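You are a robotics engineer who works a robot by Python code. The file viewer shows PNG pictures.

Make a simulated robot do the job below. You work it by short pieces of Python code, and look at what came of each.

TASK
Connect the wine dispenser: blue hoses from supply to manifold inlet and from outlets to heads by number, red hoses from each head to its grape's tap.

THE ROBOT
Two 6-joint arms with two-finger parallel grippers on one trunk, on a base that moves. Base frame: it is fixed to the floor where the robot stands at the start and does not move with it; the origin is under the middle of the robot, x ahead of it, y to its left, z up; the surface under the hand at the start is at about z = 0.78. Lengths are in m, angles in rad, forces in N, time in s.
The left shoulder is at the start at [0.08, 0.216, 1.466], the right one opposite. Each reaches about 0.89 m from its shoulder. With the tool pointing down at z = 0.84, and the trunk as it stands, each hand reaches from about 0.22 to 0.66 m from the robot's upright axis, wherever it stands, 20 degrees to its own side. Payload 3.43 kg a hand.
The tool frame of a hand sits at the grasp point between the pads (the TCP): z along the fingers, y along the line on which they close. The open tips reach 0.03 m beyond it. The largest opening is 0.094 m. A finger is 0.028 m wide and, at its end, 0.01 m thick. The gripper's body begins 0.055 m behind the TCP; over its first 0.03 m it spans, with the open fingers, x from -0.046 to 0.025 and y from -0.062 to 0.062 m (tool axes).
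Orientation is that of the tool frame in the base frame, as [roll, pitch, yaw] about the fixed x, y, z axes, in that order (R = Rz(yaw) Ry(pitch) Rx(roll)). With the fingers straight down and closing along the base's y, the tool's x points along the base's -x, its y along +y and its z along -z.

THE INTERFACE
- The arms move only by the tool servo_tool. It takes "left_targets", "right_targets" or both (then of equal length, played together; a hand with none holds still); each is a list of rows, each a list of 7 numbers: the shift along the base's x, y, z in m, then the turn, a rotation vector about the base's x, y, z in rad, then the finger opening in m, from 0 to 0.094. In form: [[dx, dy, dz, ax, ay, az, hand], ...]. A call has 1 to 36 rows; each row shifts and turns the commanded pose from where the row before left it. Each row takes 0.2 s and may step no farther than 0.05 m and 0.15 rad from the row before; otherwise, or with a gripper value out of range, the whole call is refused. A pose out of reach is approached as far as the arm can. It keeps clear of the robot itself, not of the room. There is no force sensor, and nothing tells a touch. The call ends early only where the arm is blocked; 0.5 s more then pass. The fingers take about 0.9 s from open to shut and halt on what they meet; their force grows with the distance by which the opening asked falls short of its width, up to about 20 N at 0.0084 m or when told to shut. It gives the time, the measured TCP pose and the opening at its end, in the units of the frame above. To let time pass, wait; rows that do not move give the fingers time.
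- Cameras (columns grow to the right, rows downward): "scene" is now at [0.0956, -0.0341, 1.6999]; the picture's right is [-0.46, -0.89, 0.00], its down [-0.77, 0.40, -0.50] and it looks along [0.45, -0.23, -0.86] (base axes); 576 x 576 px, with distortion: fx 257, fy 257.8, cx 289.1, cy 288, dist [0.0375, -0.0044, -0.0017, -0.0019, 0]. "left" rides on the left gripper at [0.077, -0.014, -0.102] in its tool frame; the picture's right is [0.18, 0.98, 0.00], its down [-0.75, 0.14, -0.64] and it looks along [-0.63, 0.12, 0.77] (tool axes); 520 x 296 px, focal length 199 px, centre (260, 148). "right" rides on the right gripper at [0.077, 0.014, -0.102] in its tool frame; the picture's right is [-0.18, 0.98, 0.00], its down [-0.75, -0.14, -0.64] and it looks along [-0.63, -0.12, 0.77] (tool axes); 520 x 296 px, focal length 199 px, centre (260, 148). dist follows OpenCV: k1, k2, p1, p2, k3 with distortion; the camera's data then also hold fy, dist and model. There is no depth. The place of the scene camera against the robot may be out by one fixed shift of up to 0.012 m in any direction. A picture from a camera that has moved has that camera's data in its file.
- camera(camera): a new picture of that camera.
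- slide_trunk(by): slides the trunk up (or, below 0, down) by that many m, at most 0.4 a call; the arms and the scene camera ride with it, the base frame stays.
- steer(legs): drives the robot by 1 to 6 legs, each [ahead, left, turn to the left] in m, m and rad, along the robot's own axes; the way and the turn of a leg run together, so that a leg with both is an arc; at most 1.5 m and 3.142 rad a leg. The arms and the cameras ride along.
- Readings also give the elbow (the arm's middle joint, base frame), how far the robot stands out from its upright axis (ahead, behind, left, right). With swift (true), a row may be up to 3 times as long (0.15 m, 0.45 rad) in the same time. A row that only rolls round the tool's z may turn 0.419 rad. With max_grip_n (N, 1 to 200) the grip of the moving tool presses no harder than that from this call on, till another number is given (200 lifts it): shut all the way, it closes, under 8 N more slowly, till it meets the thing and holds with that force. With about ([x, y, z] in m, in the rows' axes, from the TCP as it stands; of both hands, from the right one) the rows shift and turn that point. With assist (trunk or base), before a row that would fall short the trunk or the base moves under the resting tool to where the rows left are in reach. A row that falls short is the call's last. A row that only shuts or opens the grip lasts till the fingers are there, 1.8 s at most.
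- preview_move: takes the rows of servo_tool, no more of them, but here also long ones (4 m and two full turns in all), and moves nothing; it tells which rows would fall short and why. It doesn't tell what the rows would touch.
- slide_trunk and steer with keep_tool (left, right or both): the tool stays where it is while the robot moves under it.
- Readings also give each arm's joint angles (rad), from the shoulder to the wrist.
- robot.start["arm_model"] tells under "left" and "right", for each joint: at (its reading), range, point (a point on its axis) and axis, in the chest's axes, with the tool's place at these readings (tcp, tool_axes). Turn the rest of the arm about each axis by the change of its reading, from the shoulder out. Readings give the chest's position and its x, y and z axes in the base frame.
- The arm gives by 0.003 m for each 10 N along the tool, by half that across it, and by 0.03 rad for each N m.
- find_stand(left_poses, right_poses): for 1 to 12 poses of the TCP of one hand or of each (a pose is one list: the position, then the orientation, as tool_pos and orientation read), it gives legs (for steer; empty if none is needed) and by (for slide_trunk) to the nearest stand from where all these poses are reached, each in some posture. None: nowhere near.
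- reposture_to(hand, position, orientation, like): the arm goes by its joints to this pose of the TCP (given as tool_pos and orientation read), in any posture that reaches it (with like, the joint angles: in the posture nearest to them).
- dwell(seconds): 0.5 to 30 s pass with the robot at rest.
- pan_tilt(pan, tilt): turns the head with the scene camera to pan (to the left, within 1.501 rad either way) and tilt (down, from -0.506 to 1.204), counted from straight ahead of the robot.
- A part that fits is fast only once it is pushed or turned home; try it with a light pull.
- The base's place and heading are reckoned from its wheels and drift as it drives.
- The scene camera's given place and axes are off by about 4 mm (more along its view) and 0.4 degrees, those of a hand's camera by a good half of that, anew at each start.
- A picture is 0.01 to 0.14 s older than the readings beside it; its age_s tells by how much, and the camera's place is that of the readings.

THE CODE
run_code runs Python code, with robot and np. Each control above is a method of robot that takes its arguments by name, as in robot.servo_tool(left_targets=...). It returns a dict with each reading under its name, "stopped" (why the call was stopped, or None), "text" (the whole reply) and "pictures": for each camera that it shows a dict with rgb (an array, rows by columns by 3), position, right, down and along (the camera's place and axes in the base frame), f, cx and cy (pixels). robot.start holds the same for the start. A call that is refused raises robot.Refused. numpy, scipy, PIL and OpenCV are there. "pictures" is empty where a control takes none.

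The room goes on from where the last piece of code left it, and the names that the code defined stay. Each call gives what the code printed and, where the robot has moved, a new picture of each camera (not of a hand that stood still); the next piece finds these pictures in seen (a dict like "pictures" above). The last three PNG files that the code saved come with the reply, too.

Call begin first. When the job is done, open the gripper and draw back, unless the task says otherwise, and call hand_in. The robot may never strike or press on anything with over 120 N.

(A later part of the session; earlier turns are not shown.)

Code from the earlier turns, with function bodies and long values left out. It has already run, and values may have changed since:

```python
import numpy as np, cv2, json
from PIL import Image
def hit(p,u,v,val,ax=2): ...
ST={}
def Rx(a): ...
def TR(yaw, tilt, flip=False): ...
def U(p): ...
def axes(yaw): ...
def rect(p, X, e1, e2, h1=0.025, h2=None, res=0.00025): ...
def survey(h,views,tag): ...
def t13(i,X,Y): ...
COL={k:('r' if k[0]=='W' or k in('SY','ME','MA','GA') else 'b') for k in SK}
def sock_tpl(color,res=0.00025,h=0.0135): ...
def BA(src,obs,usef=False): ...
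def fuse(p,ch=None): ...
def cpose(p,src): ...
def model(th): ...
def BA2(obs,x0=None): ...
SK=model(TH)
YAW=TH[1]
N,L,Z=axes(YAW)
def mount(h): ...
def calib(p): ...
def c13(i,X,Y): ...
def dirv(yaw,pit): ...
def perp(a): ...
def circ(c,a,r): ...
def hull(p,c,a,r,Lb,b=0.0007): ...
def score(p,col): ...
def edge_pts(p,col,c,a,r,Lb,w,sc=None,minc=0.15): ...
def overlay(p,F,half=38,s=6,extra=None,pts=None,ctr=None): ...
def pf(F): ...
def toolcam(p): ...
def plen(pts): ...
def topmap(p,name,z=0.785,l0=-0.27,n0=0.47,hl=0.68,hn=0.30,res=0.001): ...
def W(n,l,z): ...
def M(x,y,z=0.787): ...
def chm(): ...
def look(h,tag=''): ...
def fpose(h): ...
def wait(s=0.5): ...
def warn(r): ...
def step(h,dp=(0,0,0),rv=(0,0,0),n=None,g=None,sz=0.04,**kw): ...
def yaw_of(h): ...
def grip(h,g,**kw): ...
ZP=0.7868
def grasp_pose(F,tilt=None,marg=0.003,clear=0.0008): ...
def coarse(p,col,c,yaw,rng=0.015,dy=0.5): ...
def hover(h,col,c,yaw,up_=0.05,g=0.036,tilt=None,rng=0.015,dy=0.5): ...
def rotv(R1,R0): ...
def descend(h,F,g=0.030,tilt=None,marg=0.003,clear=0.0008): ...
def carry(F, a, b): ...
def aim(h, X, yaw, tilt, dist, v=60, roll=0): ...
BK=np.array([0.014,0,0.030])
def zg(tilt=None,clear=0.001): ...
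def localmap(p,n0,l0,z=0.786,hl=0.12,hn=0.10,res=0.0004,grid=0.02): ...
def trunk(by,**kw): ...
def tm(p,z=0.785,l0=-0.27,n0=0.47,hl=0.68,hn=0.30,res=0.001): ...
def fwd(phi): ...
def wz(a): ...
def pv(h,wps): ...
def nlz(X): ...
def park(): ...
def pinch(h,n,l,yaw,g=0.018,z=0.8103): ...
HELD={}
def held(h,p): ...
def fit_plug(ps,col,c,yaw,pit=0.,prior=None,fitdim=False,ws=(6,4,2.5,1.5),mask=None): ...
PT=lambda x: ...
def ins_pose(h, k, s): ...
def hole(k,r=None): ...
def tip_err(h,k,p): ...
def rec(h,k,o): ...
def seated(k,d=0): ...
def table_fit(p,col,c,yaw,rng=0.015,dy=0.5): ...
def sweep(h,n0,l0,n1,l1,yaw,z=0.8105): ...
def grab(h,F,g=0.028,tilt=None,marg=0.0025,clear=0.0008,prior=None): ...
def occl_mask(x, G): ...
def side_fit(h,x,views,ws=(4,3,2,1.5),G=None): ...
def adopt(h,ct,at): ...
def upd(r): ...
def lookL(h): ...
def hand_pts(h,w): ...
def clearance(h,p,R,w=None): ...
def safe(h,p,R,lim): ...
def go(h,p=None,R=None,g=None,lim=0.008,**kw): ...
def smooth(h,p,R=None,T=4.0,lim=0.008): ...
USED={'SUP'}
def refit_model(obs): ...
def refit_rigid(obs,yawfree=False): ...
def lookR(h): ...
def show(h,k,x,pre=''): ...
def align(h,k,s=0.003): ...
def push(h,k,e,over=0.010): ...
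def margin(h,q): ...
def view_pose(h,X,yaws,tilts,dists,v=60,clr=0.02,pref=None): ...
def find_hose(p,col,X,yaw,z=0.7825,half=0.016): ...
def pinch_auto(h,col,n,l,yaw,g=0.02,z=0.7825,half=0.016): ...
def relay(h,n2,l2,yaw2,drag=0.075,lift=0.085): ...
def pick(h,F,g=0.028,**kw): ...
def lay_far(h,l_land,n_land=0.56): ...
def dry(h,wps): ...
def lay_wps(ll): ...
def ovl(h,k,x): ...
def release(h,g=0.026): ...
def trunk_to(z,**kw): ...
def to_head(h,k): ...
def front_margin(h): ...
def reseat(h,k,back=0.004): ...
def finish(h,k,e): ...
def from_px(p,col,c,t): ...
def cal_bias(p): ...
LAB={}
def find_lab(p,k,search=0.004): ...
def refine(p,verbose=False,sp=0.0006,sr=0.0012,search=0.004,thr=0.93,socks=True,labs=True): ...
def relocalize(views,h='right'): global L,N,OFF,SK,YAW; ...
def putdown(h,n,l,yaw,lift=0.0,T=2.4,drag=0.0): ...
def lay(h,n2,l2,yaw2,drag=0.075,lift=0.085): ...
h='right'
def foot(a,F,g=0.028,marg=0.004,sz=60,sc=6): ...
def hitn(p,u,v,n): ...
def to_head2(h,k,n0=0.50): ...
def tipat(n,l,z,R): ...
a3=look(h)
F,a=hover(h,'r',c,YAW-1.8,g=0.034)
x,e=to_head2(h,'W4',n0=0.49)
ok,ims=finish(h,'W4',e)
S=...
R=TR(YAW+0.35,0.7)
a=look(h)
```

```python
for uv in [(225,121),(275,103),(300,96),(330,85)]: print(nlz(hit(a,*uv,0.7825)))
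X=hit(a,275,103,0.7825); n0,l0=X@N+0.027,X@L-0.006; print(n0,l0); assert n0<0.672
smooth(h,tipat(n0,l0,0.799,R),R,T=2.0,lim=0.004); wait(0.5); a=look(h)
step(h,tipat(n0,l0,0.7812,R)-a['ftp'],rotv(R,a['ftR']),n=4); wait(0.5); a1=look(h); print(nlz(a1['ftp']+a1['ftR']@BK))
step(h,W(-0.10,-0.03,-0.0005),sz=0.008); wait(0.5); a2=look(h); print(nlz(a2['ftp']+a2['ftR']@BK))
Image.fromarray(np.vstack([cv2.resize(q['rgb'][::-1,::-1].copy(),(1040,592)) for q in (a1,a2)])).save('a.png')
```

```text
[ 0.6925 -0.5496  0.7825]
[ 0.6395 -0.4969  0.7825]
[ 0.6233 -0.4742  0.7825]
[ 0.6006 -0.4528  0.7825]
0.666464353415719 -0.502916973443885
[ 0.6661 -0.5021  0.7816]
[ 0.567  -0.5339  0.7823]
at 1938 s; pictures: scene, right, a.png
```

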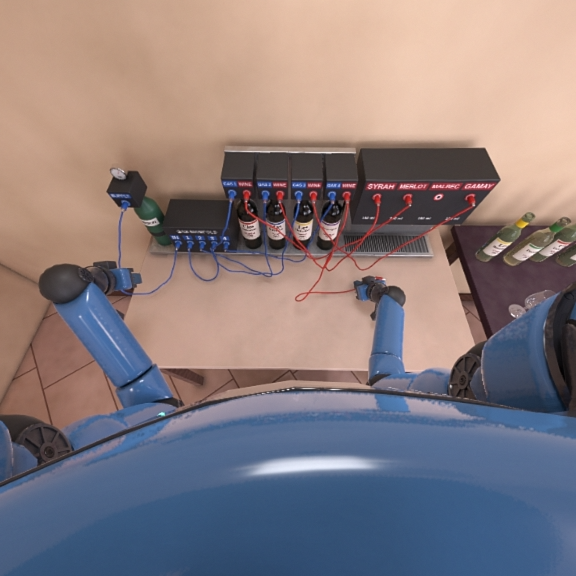

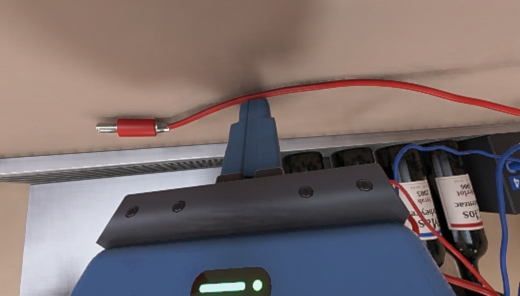

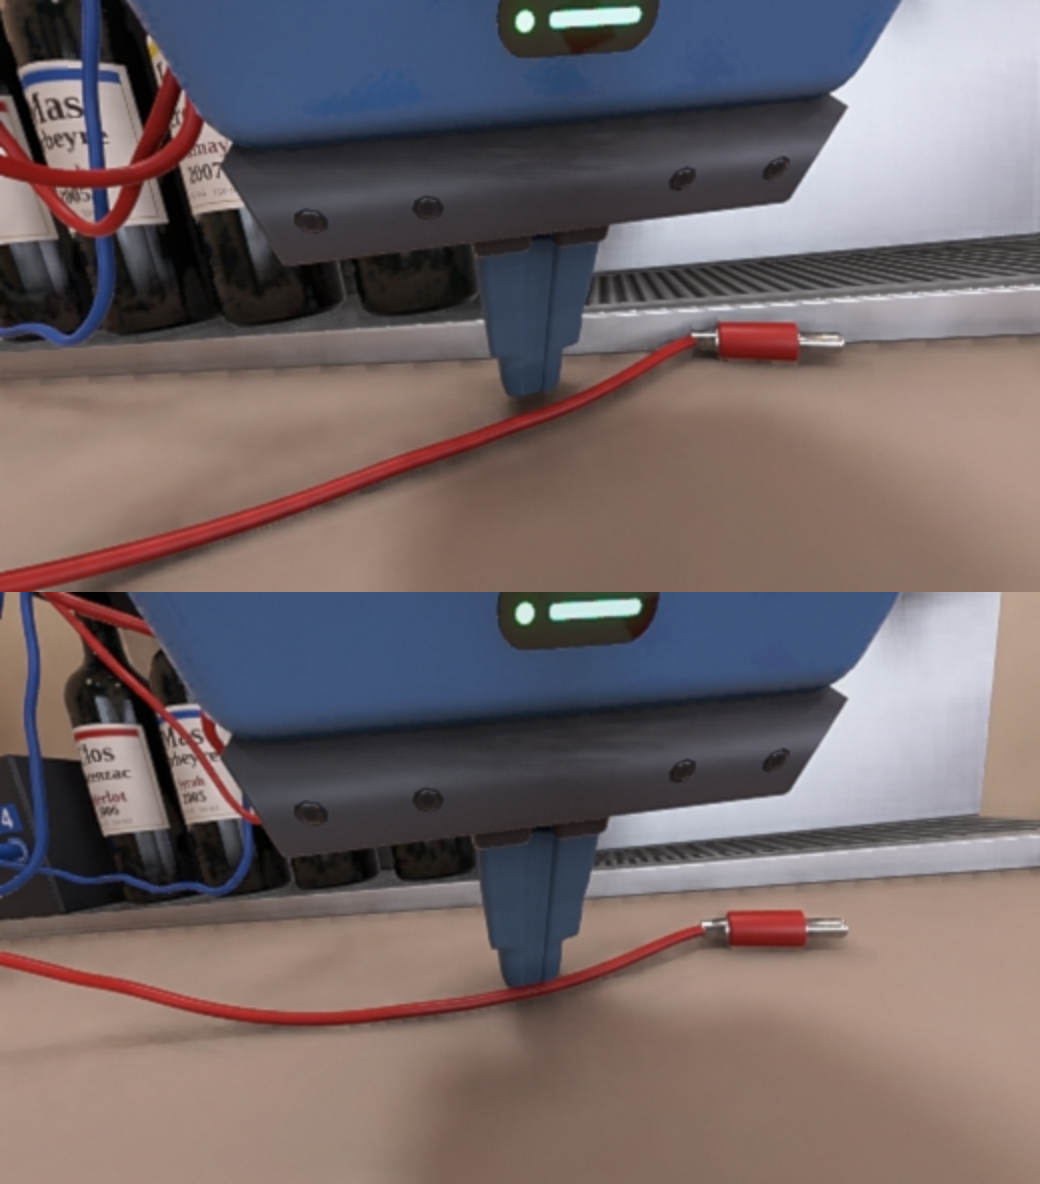

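```python
step(h,W(-0.13,-0.025,-0.001),rv=L*0.15,sz=0.008) if False else None
step(h,W(-0.13,-0.025,-0.001),sz=0.008); wait(0.5); a2=look(h); print(nlz(a2['ftp']+a2['ftR']@BK))
step(h,W(0.03,0.005,0.004),sz=0.006); step(h,W(0.01,0,0.03),n=3); step(h,Z*0.04,n=2); grip(h,0.05)
smooth(h,W(0.40,-0.60,0.93),TR(YAW-0.3,0.3),T=1.8); wait(0.5); a3=look(h)
S=look('scene'); Image.fromarray(tm(S)).save('b.png'); Image.fromarray(np.vstack([cv2.resize(q['rgb'][::-1,::-1].copy(),(1040,592)) for q in (a2,a3)])).save('a.png')
```

```text
!! ["right hand out of reach, approached as far as the arm can: row 15 (row 15: the arm would meet the robot's body; short by 0.006 m and 0.0 rad)"]
[ 0.4601 -0.556   0.7825]
!! ["right hand out of reach, approached as far as the arm can: row 6 (row 6: the arm would meet the robot's body; short by 0.006 m and 0.035 rad)"]
Traceback (most recent call last):
  File "code171", line 4, in <module>
    smooth(h,W(0.40,-0.60,0.93),TR(YAW-0.3,0.3),T=1.8); wait(0.5); a3=look(h)
    ~~~~~~^^^^^^^^^^^^^^^^^^^^^^^^^^^^^^^^^^^^^^^^^^^^
  File "code66", line 25, in smooth
    safe(h,p,fpose(h)[1] if R is None else R,lim); return _smooth(h,p,R,T)
                                                          ~~~~~~~^^^^^^^^^
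  File "code50", line 11, in smooth
    if warn(r): raise RuntimeError('move fell short')
                ^^^^^^^^^^^^^^^^^^^^^^^^^^^^^^^^^^^^^
RuntimeError: move fell short
at 1949 s; pictures: scene, right
```

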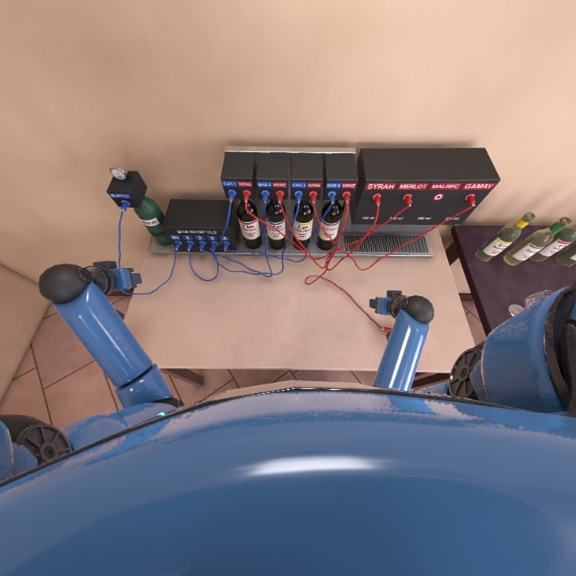

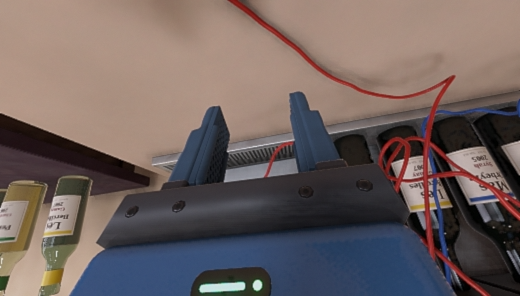

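```python
print(nlz(fpose(h)[0]))
smooth(h,W(0.49,-0.60,0.93),TR(YAW+0.1,0.35),T=1.6)
smooth(h,W(0.48,-0.76,0.97),TR(YAW-0.5,0.35),T=1.8); wait(0.5); a3=look(h)
S=look('scene'); Image.fromarray(tm(S)).save('b.png')
```

```text
[ 0.4426 -0.5782  0.9091]
at 1954 s; pictures: scene, right, b.png
```

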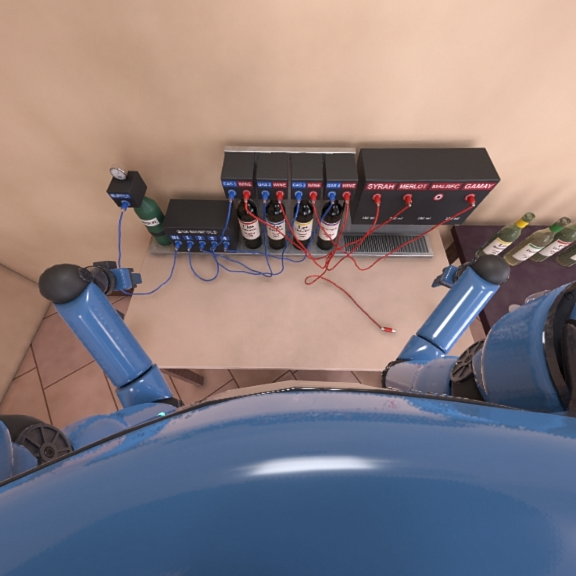

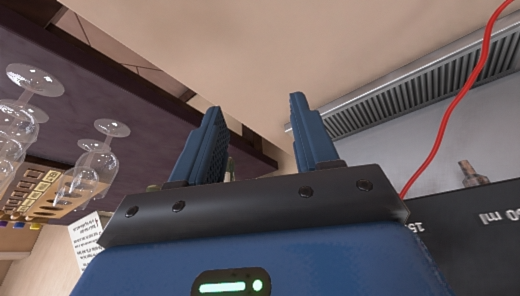

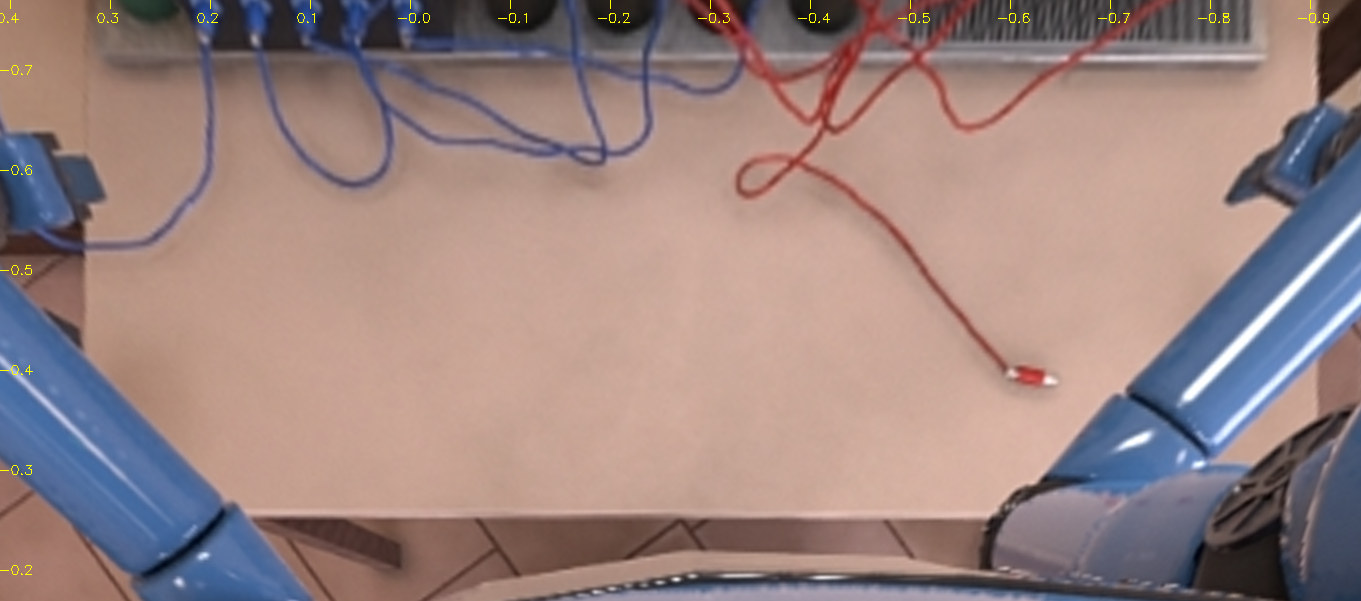

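```python
trunk_to(1.48,keep_tool=h)
smooth(h,W(0.43,-0.64,0.91),TR(YAW-1.4,0.3),T=2.0)
F,a=hover(h,'r',W(0.394,-0.62,ZP),YAW-1.75,g=0.034); Image.fromarray(foot(a,F)).save('c.png')
assert F['med']<0.33 and F['n']>55
ims=pick(h,F,g=0.028,marg=0.005)
Image.fromarray(np.hstack(ims)).save('b.png'); print(HELD[h]['ct'],HELD[h]['at'],front_margin(h))
smooth(h,W(0.45,-0.66,0.94),TR(YAW-0.9,0.35),T=2.4,lim=0)
l=SK['MA']@L; p,R=ins_pose(h,'MA',0.03)
smooth(h,W(0.50,l,1.02),TR(YAW,0.45),2.2); trunk_to(1.504,keep_tool=h)
smooth(h,W(0.52,l,1.155),TR(YAW,0.6),2.2); smooth(h,p-L*0.04+Z*0.004,R,2.4); wait(0.5)
y=refine(dict(lookR(h)),verbose=True); y=lookR(h)
Image.fromarray(rect(y,SK['MA']-Z*0.045,-L,-Z,0.15,0.10,0.0003).astype(np.uint8)).save('a.png')
```

```text
chest z 1.4737 [-0.809, 0.031]
c [ 0.289  -0.682   0.7868] yaw -1.911 pit -0.002 r 0.0073 L 0.0278 n 71 med 0.12
c [ 0.2889 -0.6828  0.7868] yaw -1.909 pit -0.001 r 0.0073 L 0.0278 n 72 med 0.11
c [ 0.2895 -0.683   0.7868] yaw -1.909 pit -0.002 r 0.0073 L 0.0278 n 74 med 0.12
err [ 0.0006 -0.0006  0.0024]
err [-0.0008 -0.0002  0.0006]
c [ 0.2892 -0.6832  0.7868] yaw -1.917 pit -0.003 r 0.0073 L 0.0278 n 75 med 0.17
w 0.0135 ct [-0.0046  0.0006  0.0297] at [-0.9539 -0.0069  0.2999]
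w 0.0135
[-0.0038 -0.0004  0.0282] [-0.954   0.      0.2999] 0.003668509233961239
chest z 1.5041 [-0.839, 0.001]
['lME', 'MA'] [ 0.1  0.  -0.1] [ 0.0003  0.     -0.0002] res 0.64
at 1984 s; pictures: scene, right, left, c.png, b.png, a.png
```

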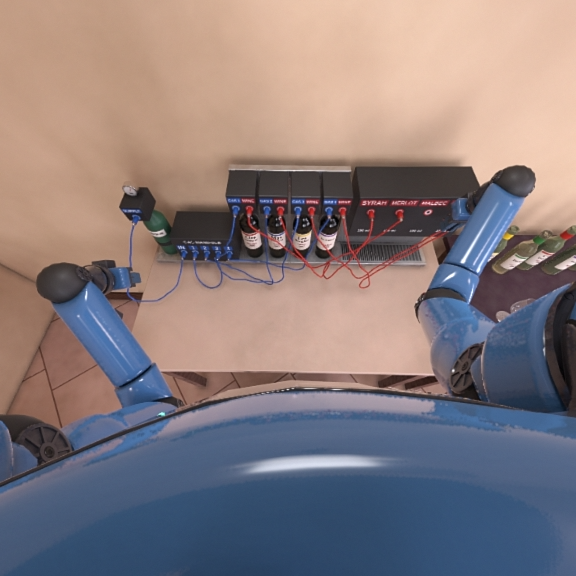

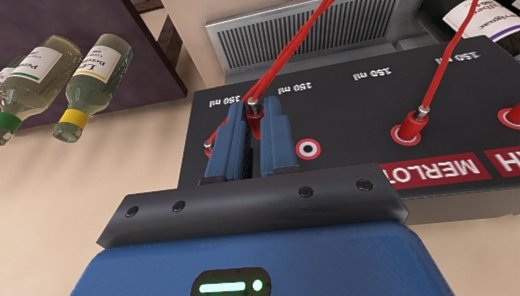

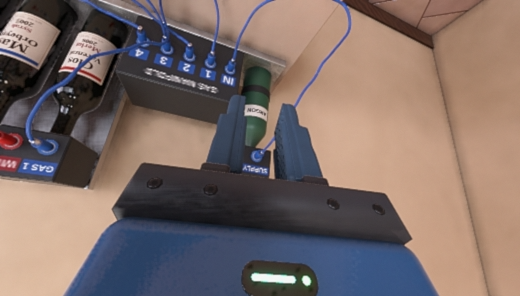

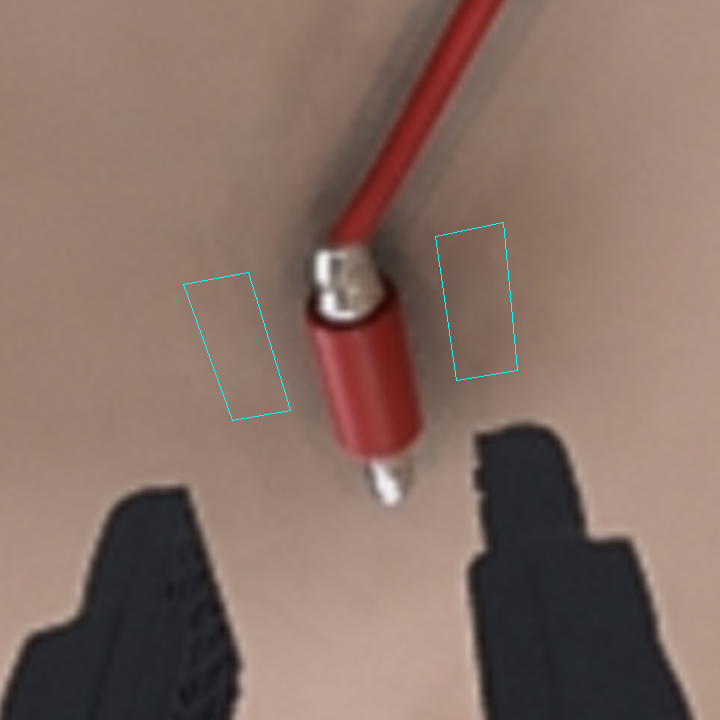

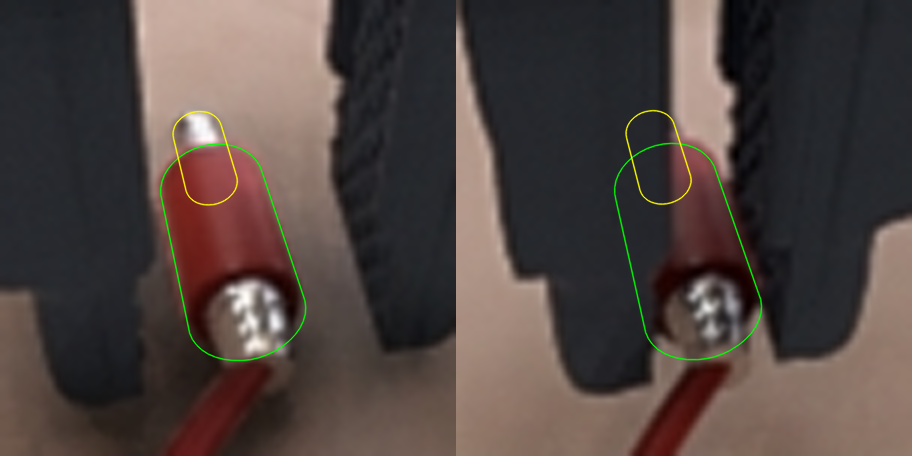

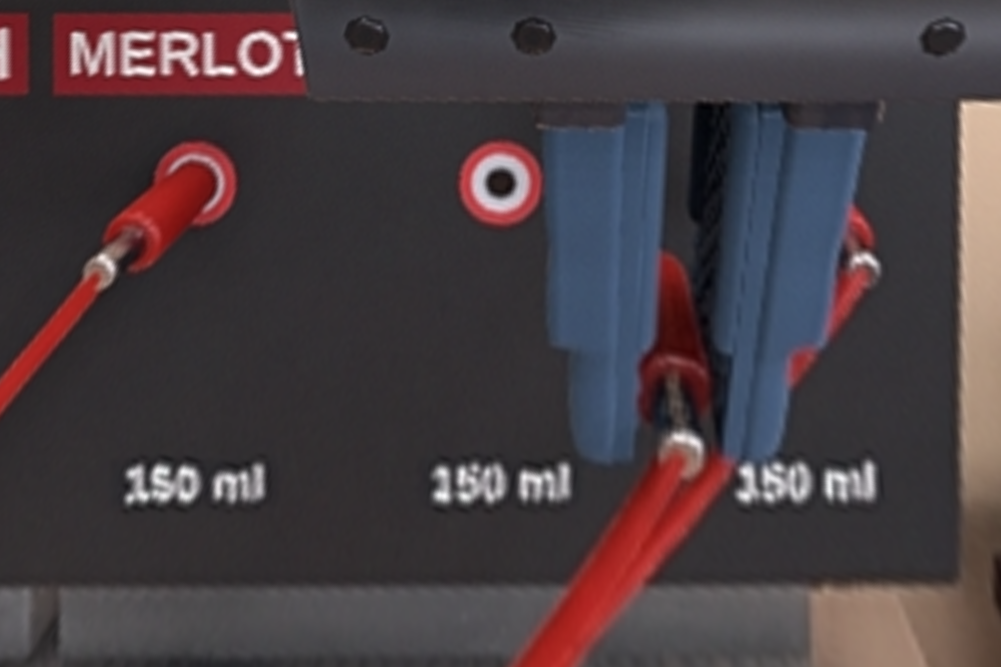

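```python
t=rect(y,SK['ME']-Z*0.090,-L,-Z,0.026,0.013,0.0004).astype(np.float32); print(t.shape,LAB['ME']['t'].shape,LAB['ME']['t'].dtype)
for k in ('ME','MA','GA','SY'):
    SK['t'+k]=SK[k]-Z*0.090; USED.add('t'+k); LAB['t'+k]=dict(up=0.0,hw=0.026,t=t); COL['t'+k]='r'
_=refine(y,verbose=True)
x,e=align(h,'MA'); _=refine(x,verbose=True)
Image.fromarray(ovl(h,'MA',x)).save('a.png')
```

```text
(65, 131, 3) (65, 151, 3) float32
['lME', 'MA', 'ltME', 'ltMA', 'ltGA'] [-0.1 -0.1  0.1] [ 0.0001  0.0003 -0.0005] res 0.87
 tip [-22.8  -2.1   2.7] ang [ 0.    -0.001] nob 2 w 0.0135
 tip [-13.    0.1  -1.4] ang [ 0.    -0.001] nob 2 w 0.0135
 tip [-2.  -0.1 -1.3] ang [ 0.001 -0.   ] nob 2 w 0.0135
 tip [-2.4  0.3  0.4] ang [ 0. -0.] nob 2 w 0.0135
['ltME', 'ltSY'] [ 0. -0. -0.] [ 0.     -0.     -0.0001] res 0.24
at 1990 s; pictures: scene, right, a.png
```

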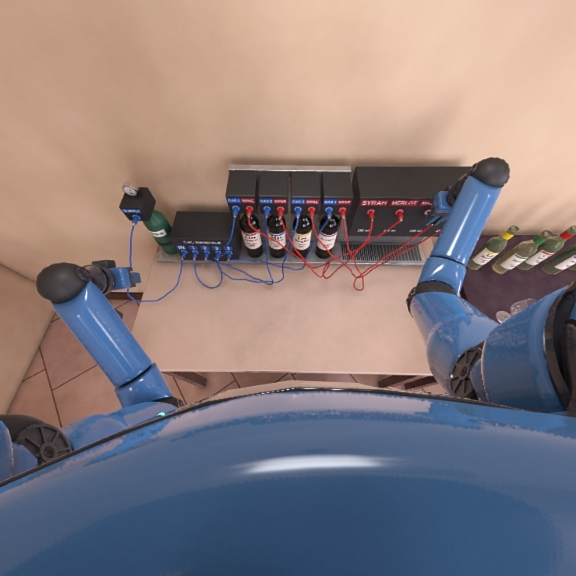

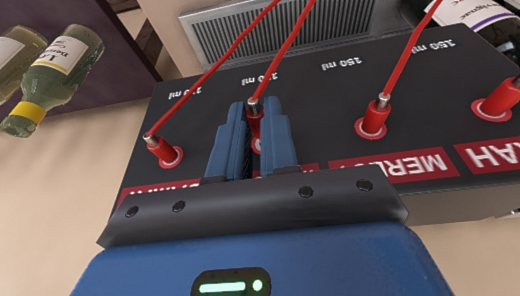

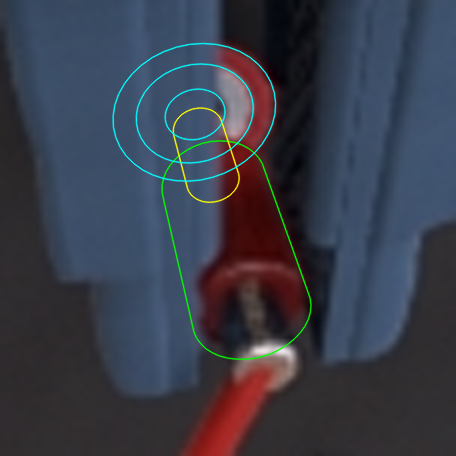

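```python
ok,ims=finish(h,'MA',e); Image.fromarray(np.hstack(ims)).save('a.png'); print(ok)
```

```text
cmd 3.0 lean -0.0 tip [ 3.1  1.1 -1.5] ang [ 0.    -0.001] nob 2 w 0.0135
cmd 7.5 lean -1.0 tip [ 5.5  0.1 -0.1] ang [-0.002 -0.007] nob 2 w 0.0135
cmd 16.0 lean -3.0 tip [10.5 -0.  -0.5] ang [-0.002 -0.017] nob 2 w 0.0135
cmd 25.0 lean -4.9 tip [15.4 -0.3 -0.3] ang [-0.003 -0.022] nob 3 w 0.0135
cmd 11.4 lean 2.5 tip [15.7  0.1 -0.4] ang [-0.001  0.008] nob 2 w 0.0135
cmd 21.4 lean -2.8 tip [15.4 -0.2 -0.3] ang [-0.001 -0.011] nob 3 w 0.0135
cmd 15.9 lean -0.7 tip [15.2 -0.3 -0. ] ang [ 0.    -0.004] nob 2 w 0.0135
OK front margin 3.7
True
at 2004 s; pictures: scene, right, a.png
```

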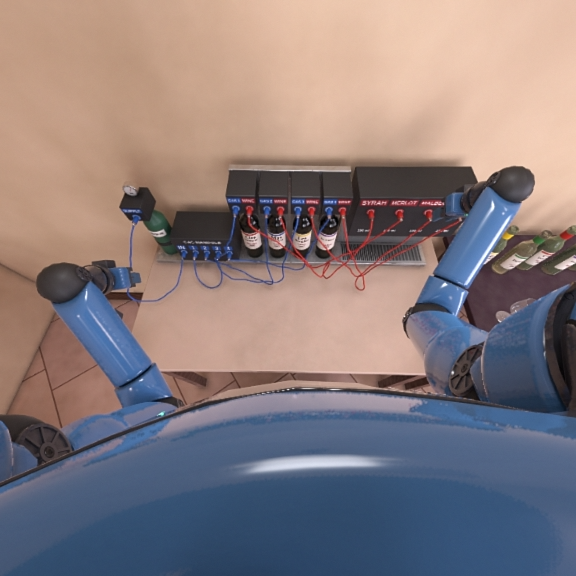

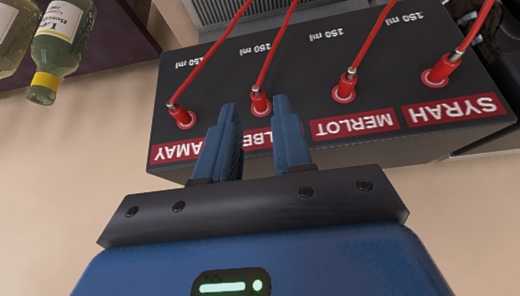

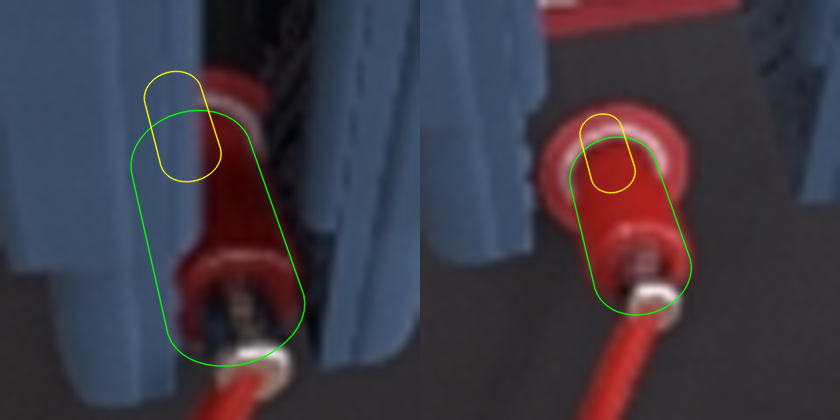

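```python
h='right'; p,R=fpose(h); smooth(h,p-N*0.03+Z*0.005,T=1.0); grip(h,0.094); p,R=fpose(h); print(nlz(p))
V={}
for l in (-0.67,-0.50,-0.34,-0.22):
    smooth(h,W(p@N,l,p[2]),TR(YAW,0.55),T=1.8); wait(0.5); V[l]=lookR(h)
def tile(y,k):
    im=np.ascontiguousarray(overlay(y,seated(k),24,7)); cv2.putText(im,k,(8,28),0,0.9,(255,255,255),2); return im
pairs=[('GA',-0.67),('MA',-0.50),('ME',-0.50),('SY',-0.67),('W4',-0.34),('G4',-0.50),('W3',-0.22),('G3',-0.50),('W2',-0.34),('G2',-0.34),('W1',-0.22),('G1',-0.22)]
T_=[tile(V[l],k) for k,l in pairs]
Image.fromarray(np.vstack([np.hstack(T_[i:i+4]) for i in (0,4,8)])).save('a.png')
Image.fromarray(np.vstack([cv2.resize(V[l]['rgb'][::-1,::-1].copy(),(1040,592)) for l in (-0.67,-0.34)])).save('b.png')
```

```text
[ 0.6019 -0.7163  1.1838]
at 2021 s; pictures: scene, right, a.png, b.png
```

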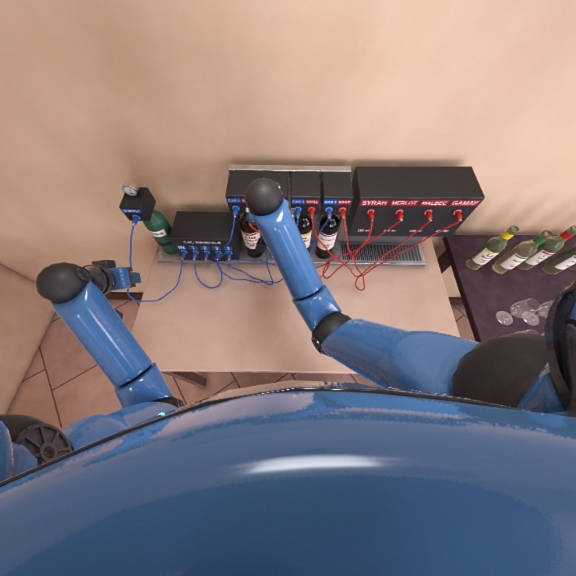

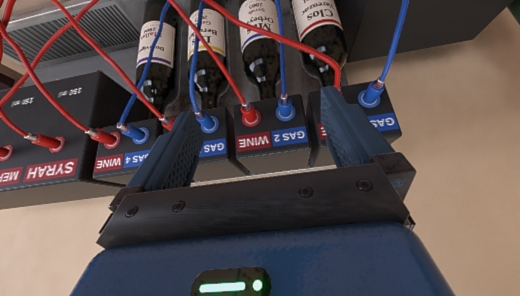

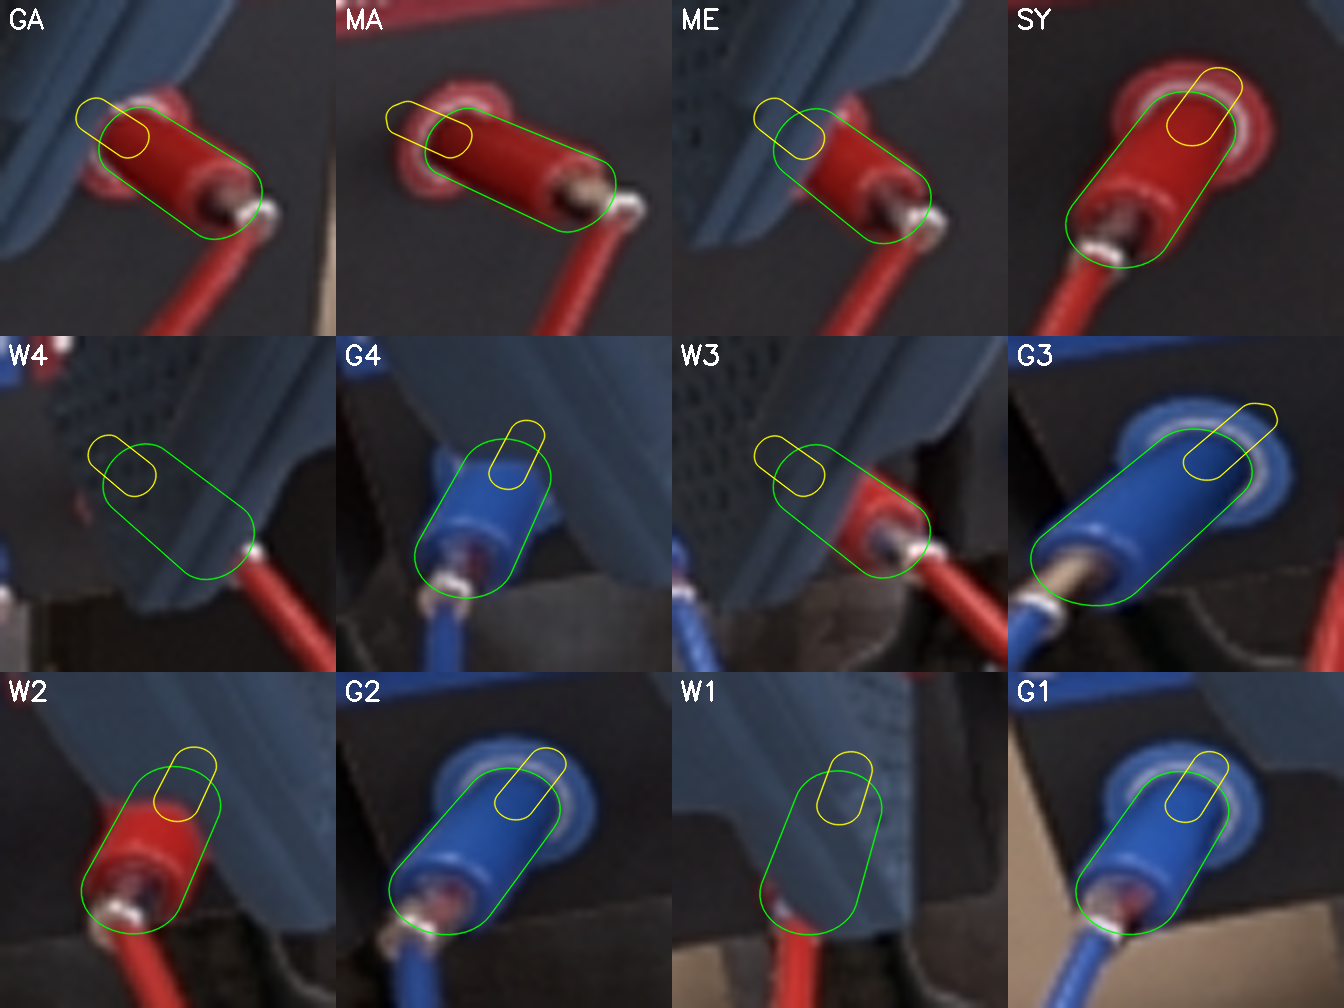

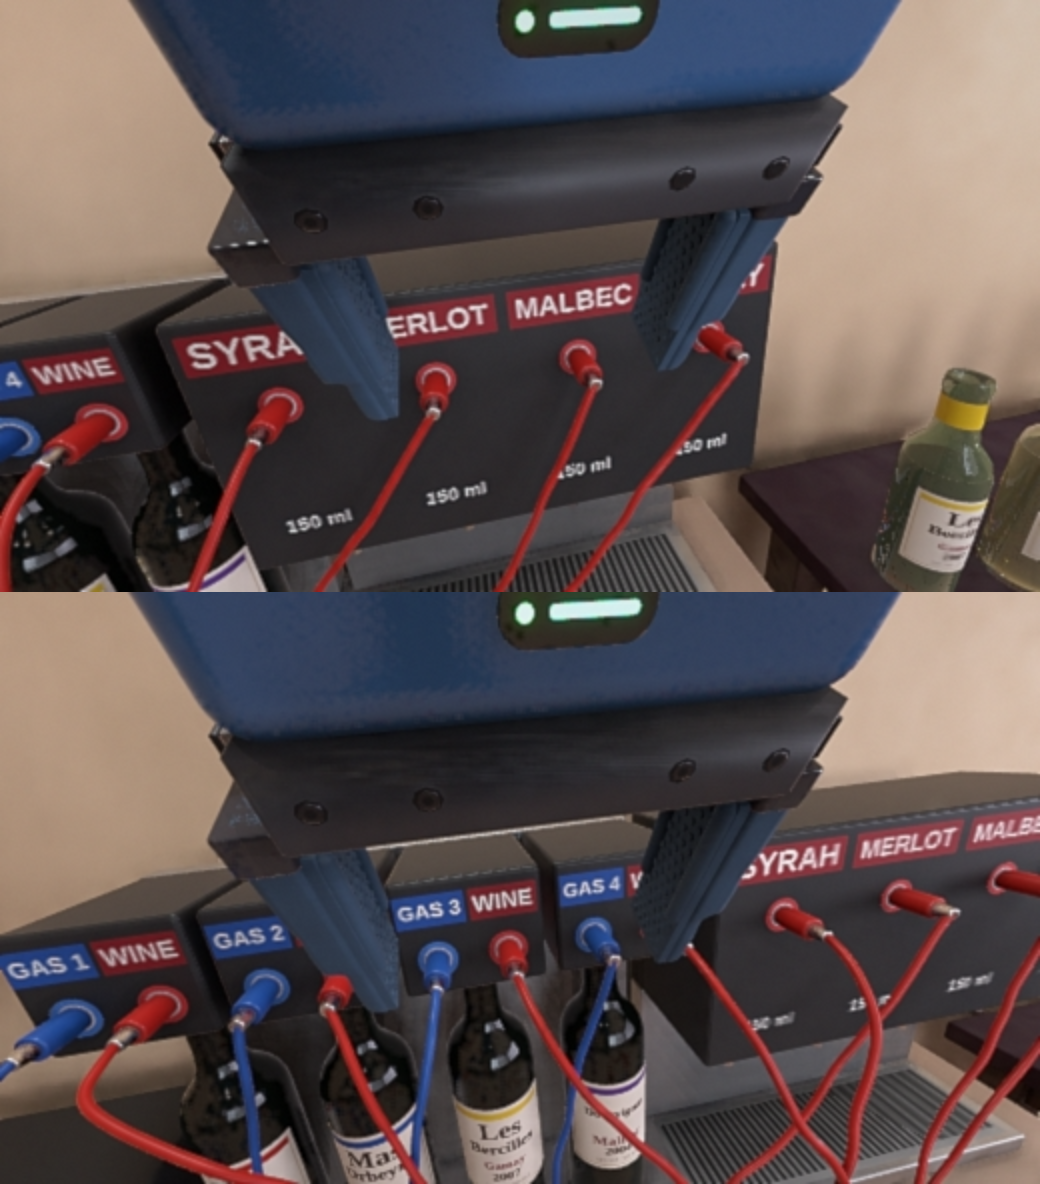

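```python
pairs=[('ME',-0.34),('W4',-0.67),('G4',-0.22),('W3',-0.50),('W2',-0.50),('W1',-0.34)]
T_=[tile(V[l],k) for k,l in pairs]
smooth('right',W(0.52,-0.40,1.15),TR(YAW,0.6),T=1.8); smooth('right',W(0.46,-0.70,1.03),TR(YAW-0.2,0.5),T=2.2)
grip('left',0.0)
smooth('left',W(0.50,0.20,1.14),TR(YAW+0.1,0.6),T=1.8); smooth('left',W(0.58,0.13,1.14),TR(YAW,0.5),T=1.6); wait(0.5); y1=lookR('left')
smooth('left',W(0.48,0.10,1.03),TR(YAW,0.45),T=1.8); smooth('left',W(0.53,0.27,0.97),TR(YAW-0.2,0.45),T=1.8) if False else None
smooth('left',W(0.52,0.14,0.97),TR(YAW,0.4),T=1.6); wait(0.5); y2=lookR('left')
Image.fromarray(np.vstack([np.hstack(T_[i:i+3]) for i in (0,3)])).save('a.png')
T2=[tile(y1,'SUP')]+[tile(y2,k) for k in ('IN','M1','M2','M3','M4')]
Image.fromarray(np.vstack([np.hstack(T2[i:i+3]) for i in (0,3)])).save('b.png')
Image.fromarray(np.vstack([cv2.resize(q['rgb'][::-1,::-1].copy(),(1040,592)) for q in (y1,y2)])).save('c.png')
```

```text
at 2039 s; pictures: scene, right, left, a.png, b.png, c.png
```

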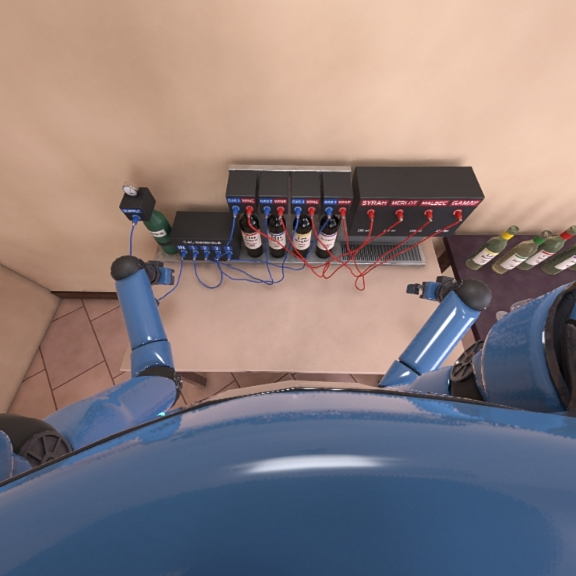

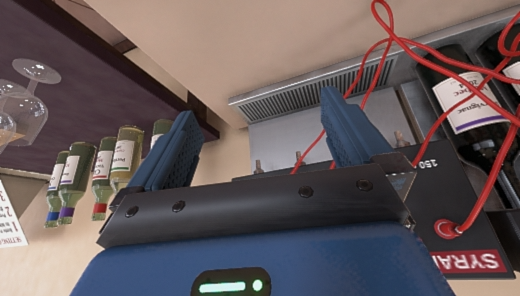

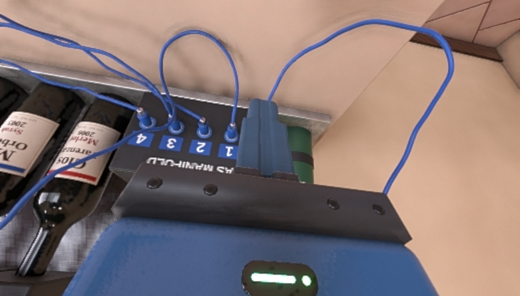

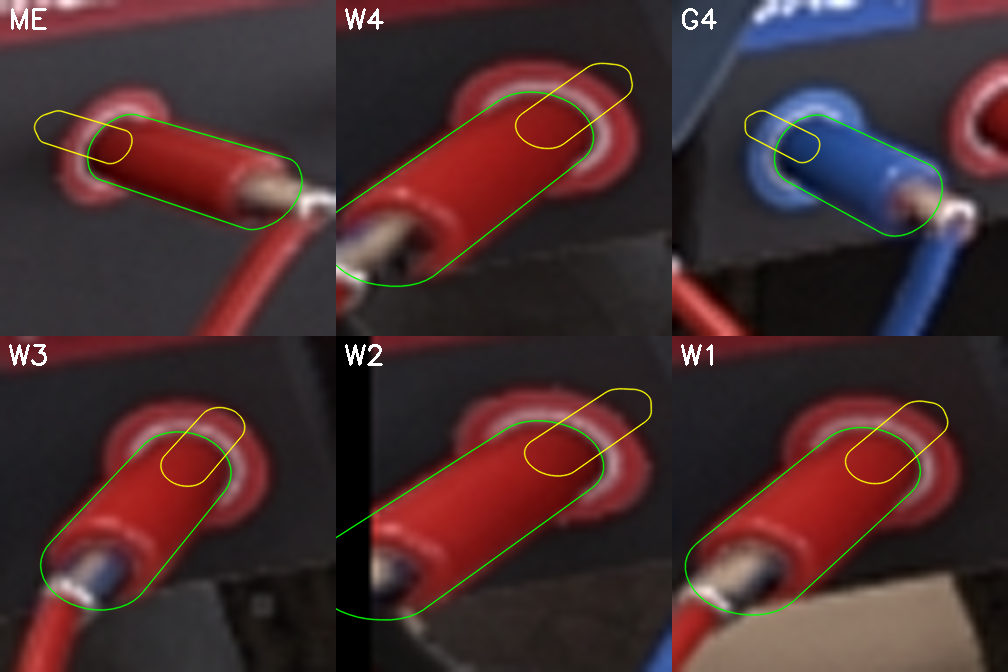

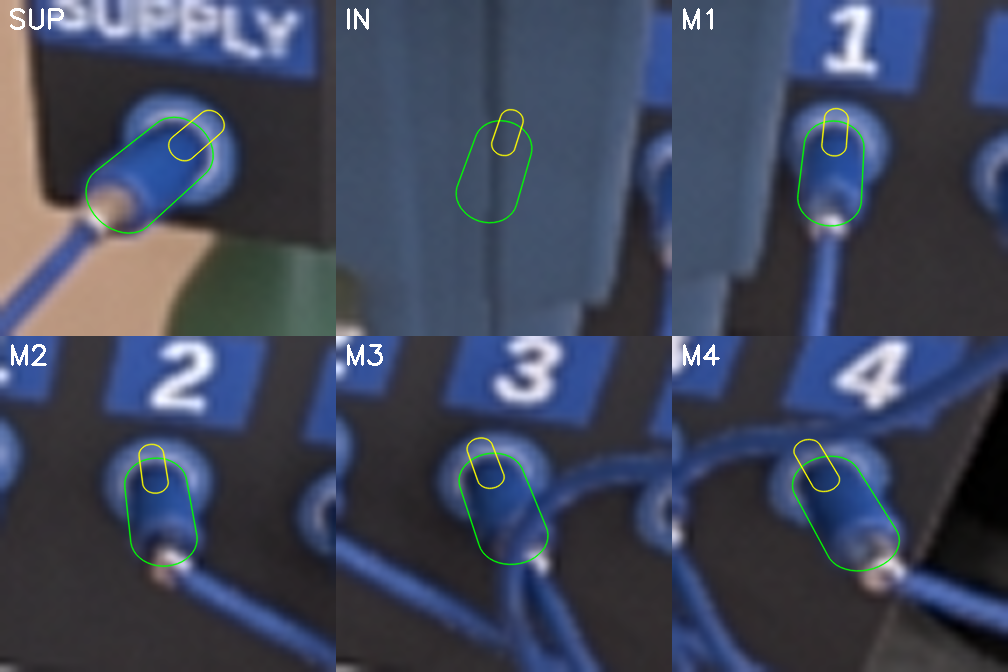

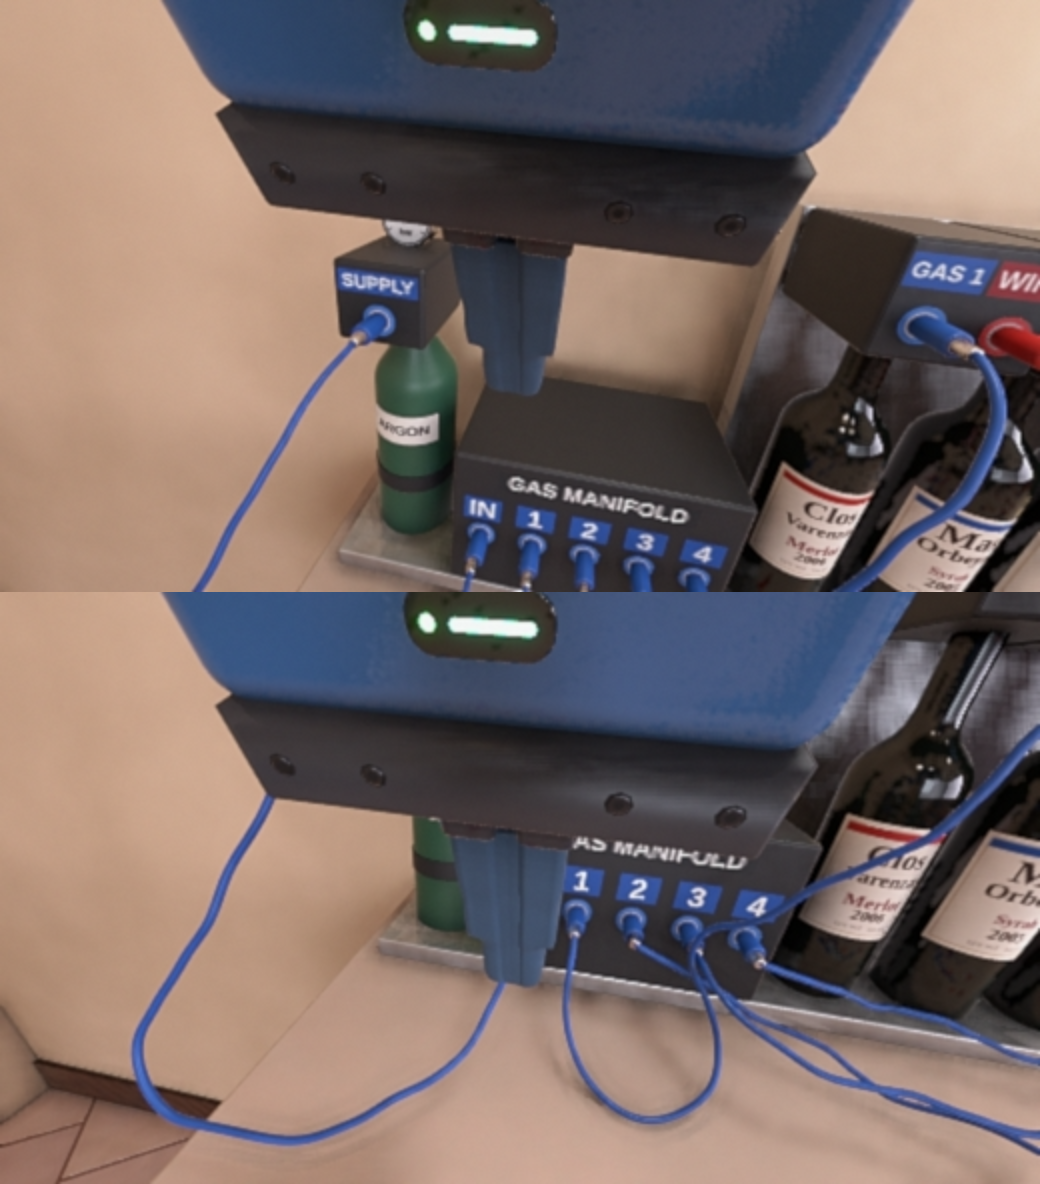

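```python
smooth('left',W(0.49,0.08,0.99),TR(YAW,0.45),T=1.4); wait(0.5); y3=lookR('left'); Image.fromarray(np.hstack([tile(y3,'IN'),tile(y1,'IN')])).save('a.png')
smooth('left',W(0.42,0.12,1.05),TR(YAW+0.2,0.55),T=1.6); grip('left',0.094)
smooth('right',W(0.43,-0.76,1.06),TR(YAW-0.3,0.55),T=1.6); grip('right',0.094); wait(3.0)
S=look('scene'); Image.fromarray(S['rgb'][150:330,100:500]).resize((1600,720),Image.LANCZOS).save('b.png')
print(ST['left_gripper_width'],ST['right_gripper_width'],nlz(fpose('left')[0]),nlz(fpose('right')[0]))
```

```text
0.0937 0.0941 [0.4212 0.1202 1.0489] [ 0.4287 -0.7566  1.0594]
at 2053 s; pictures: scene, right, left, a.png, b.png
```

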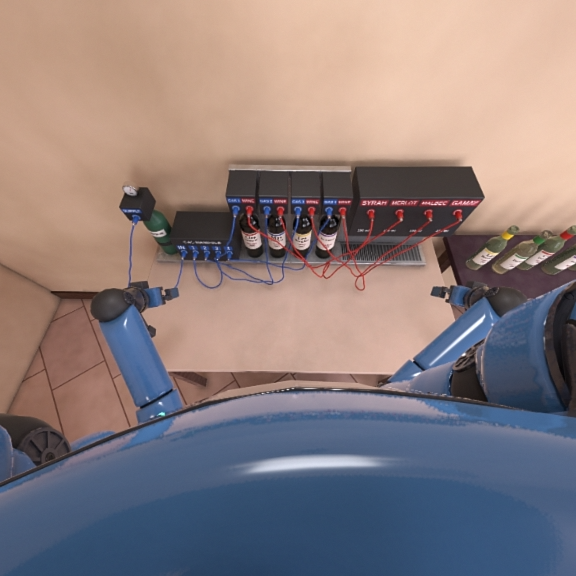

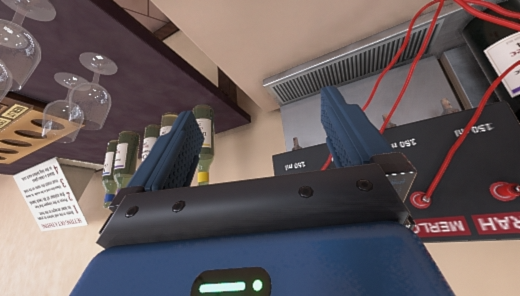

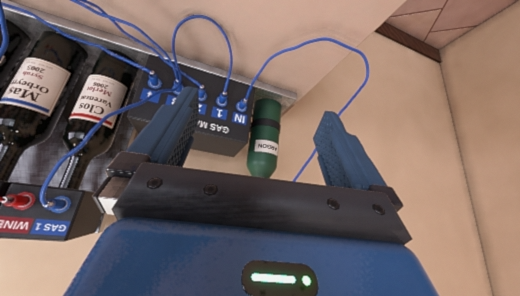

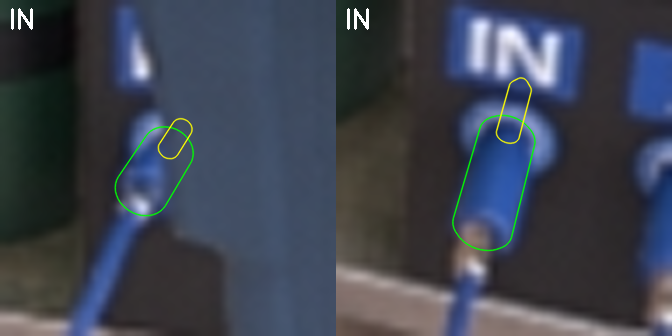

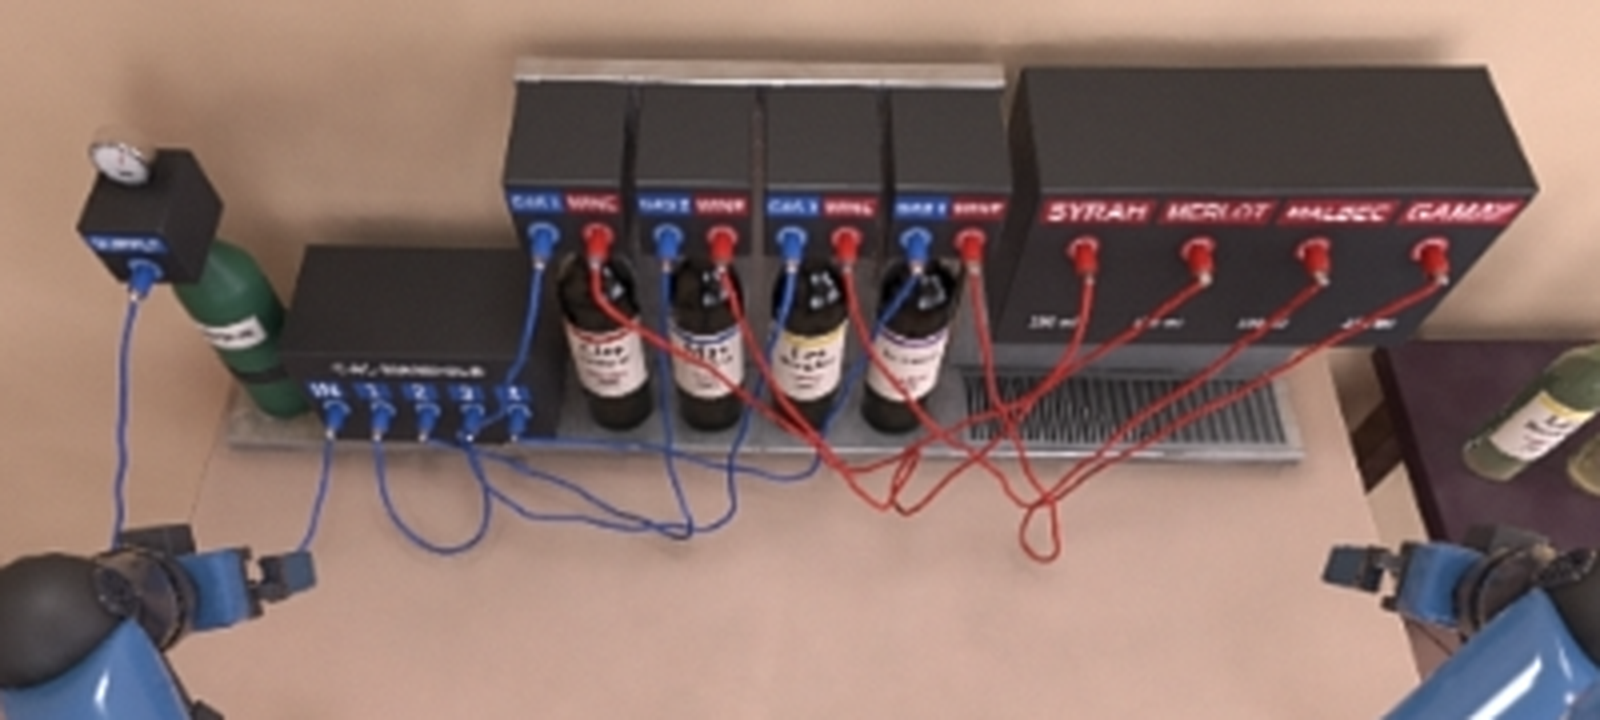

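Request:
hand_in()

```text
Handed in.
```

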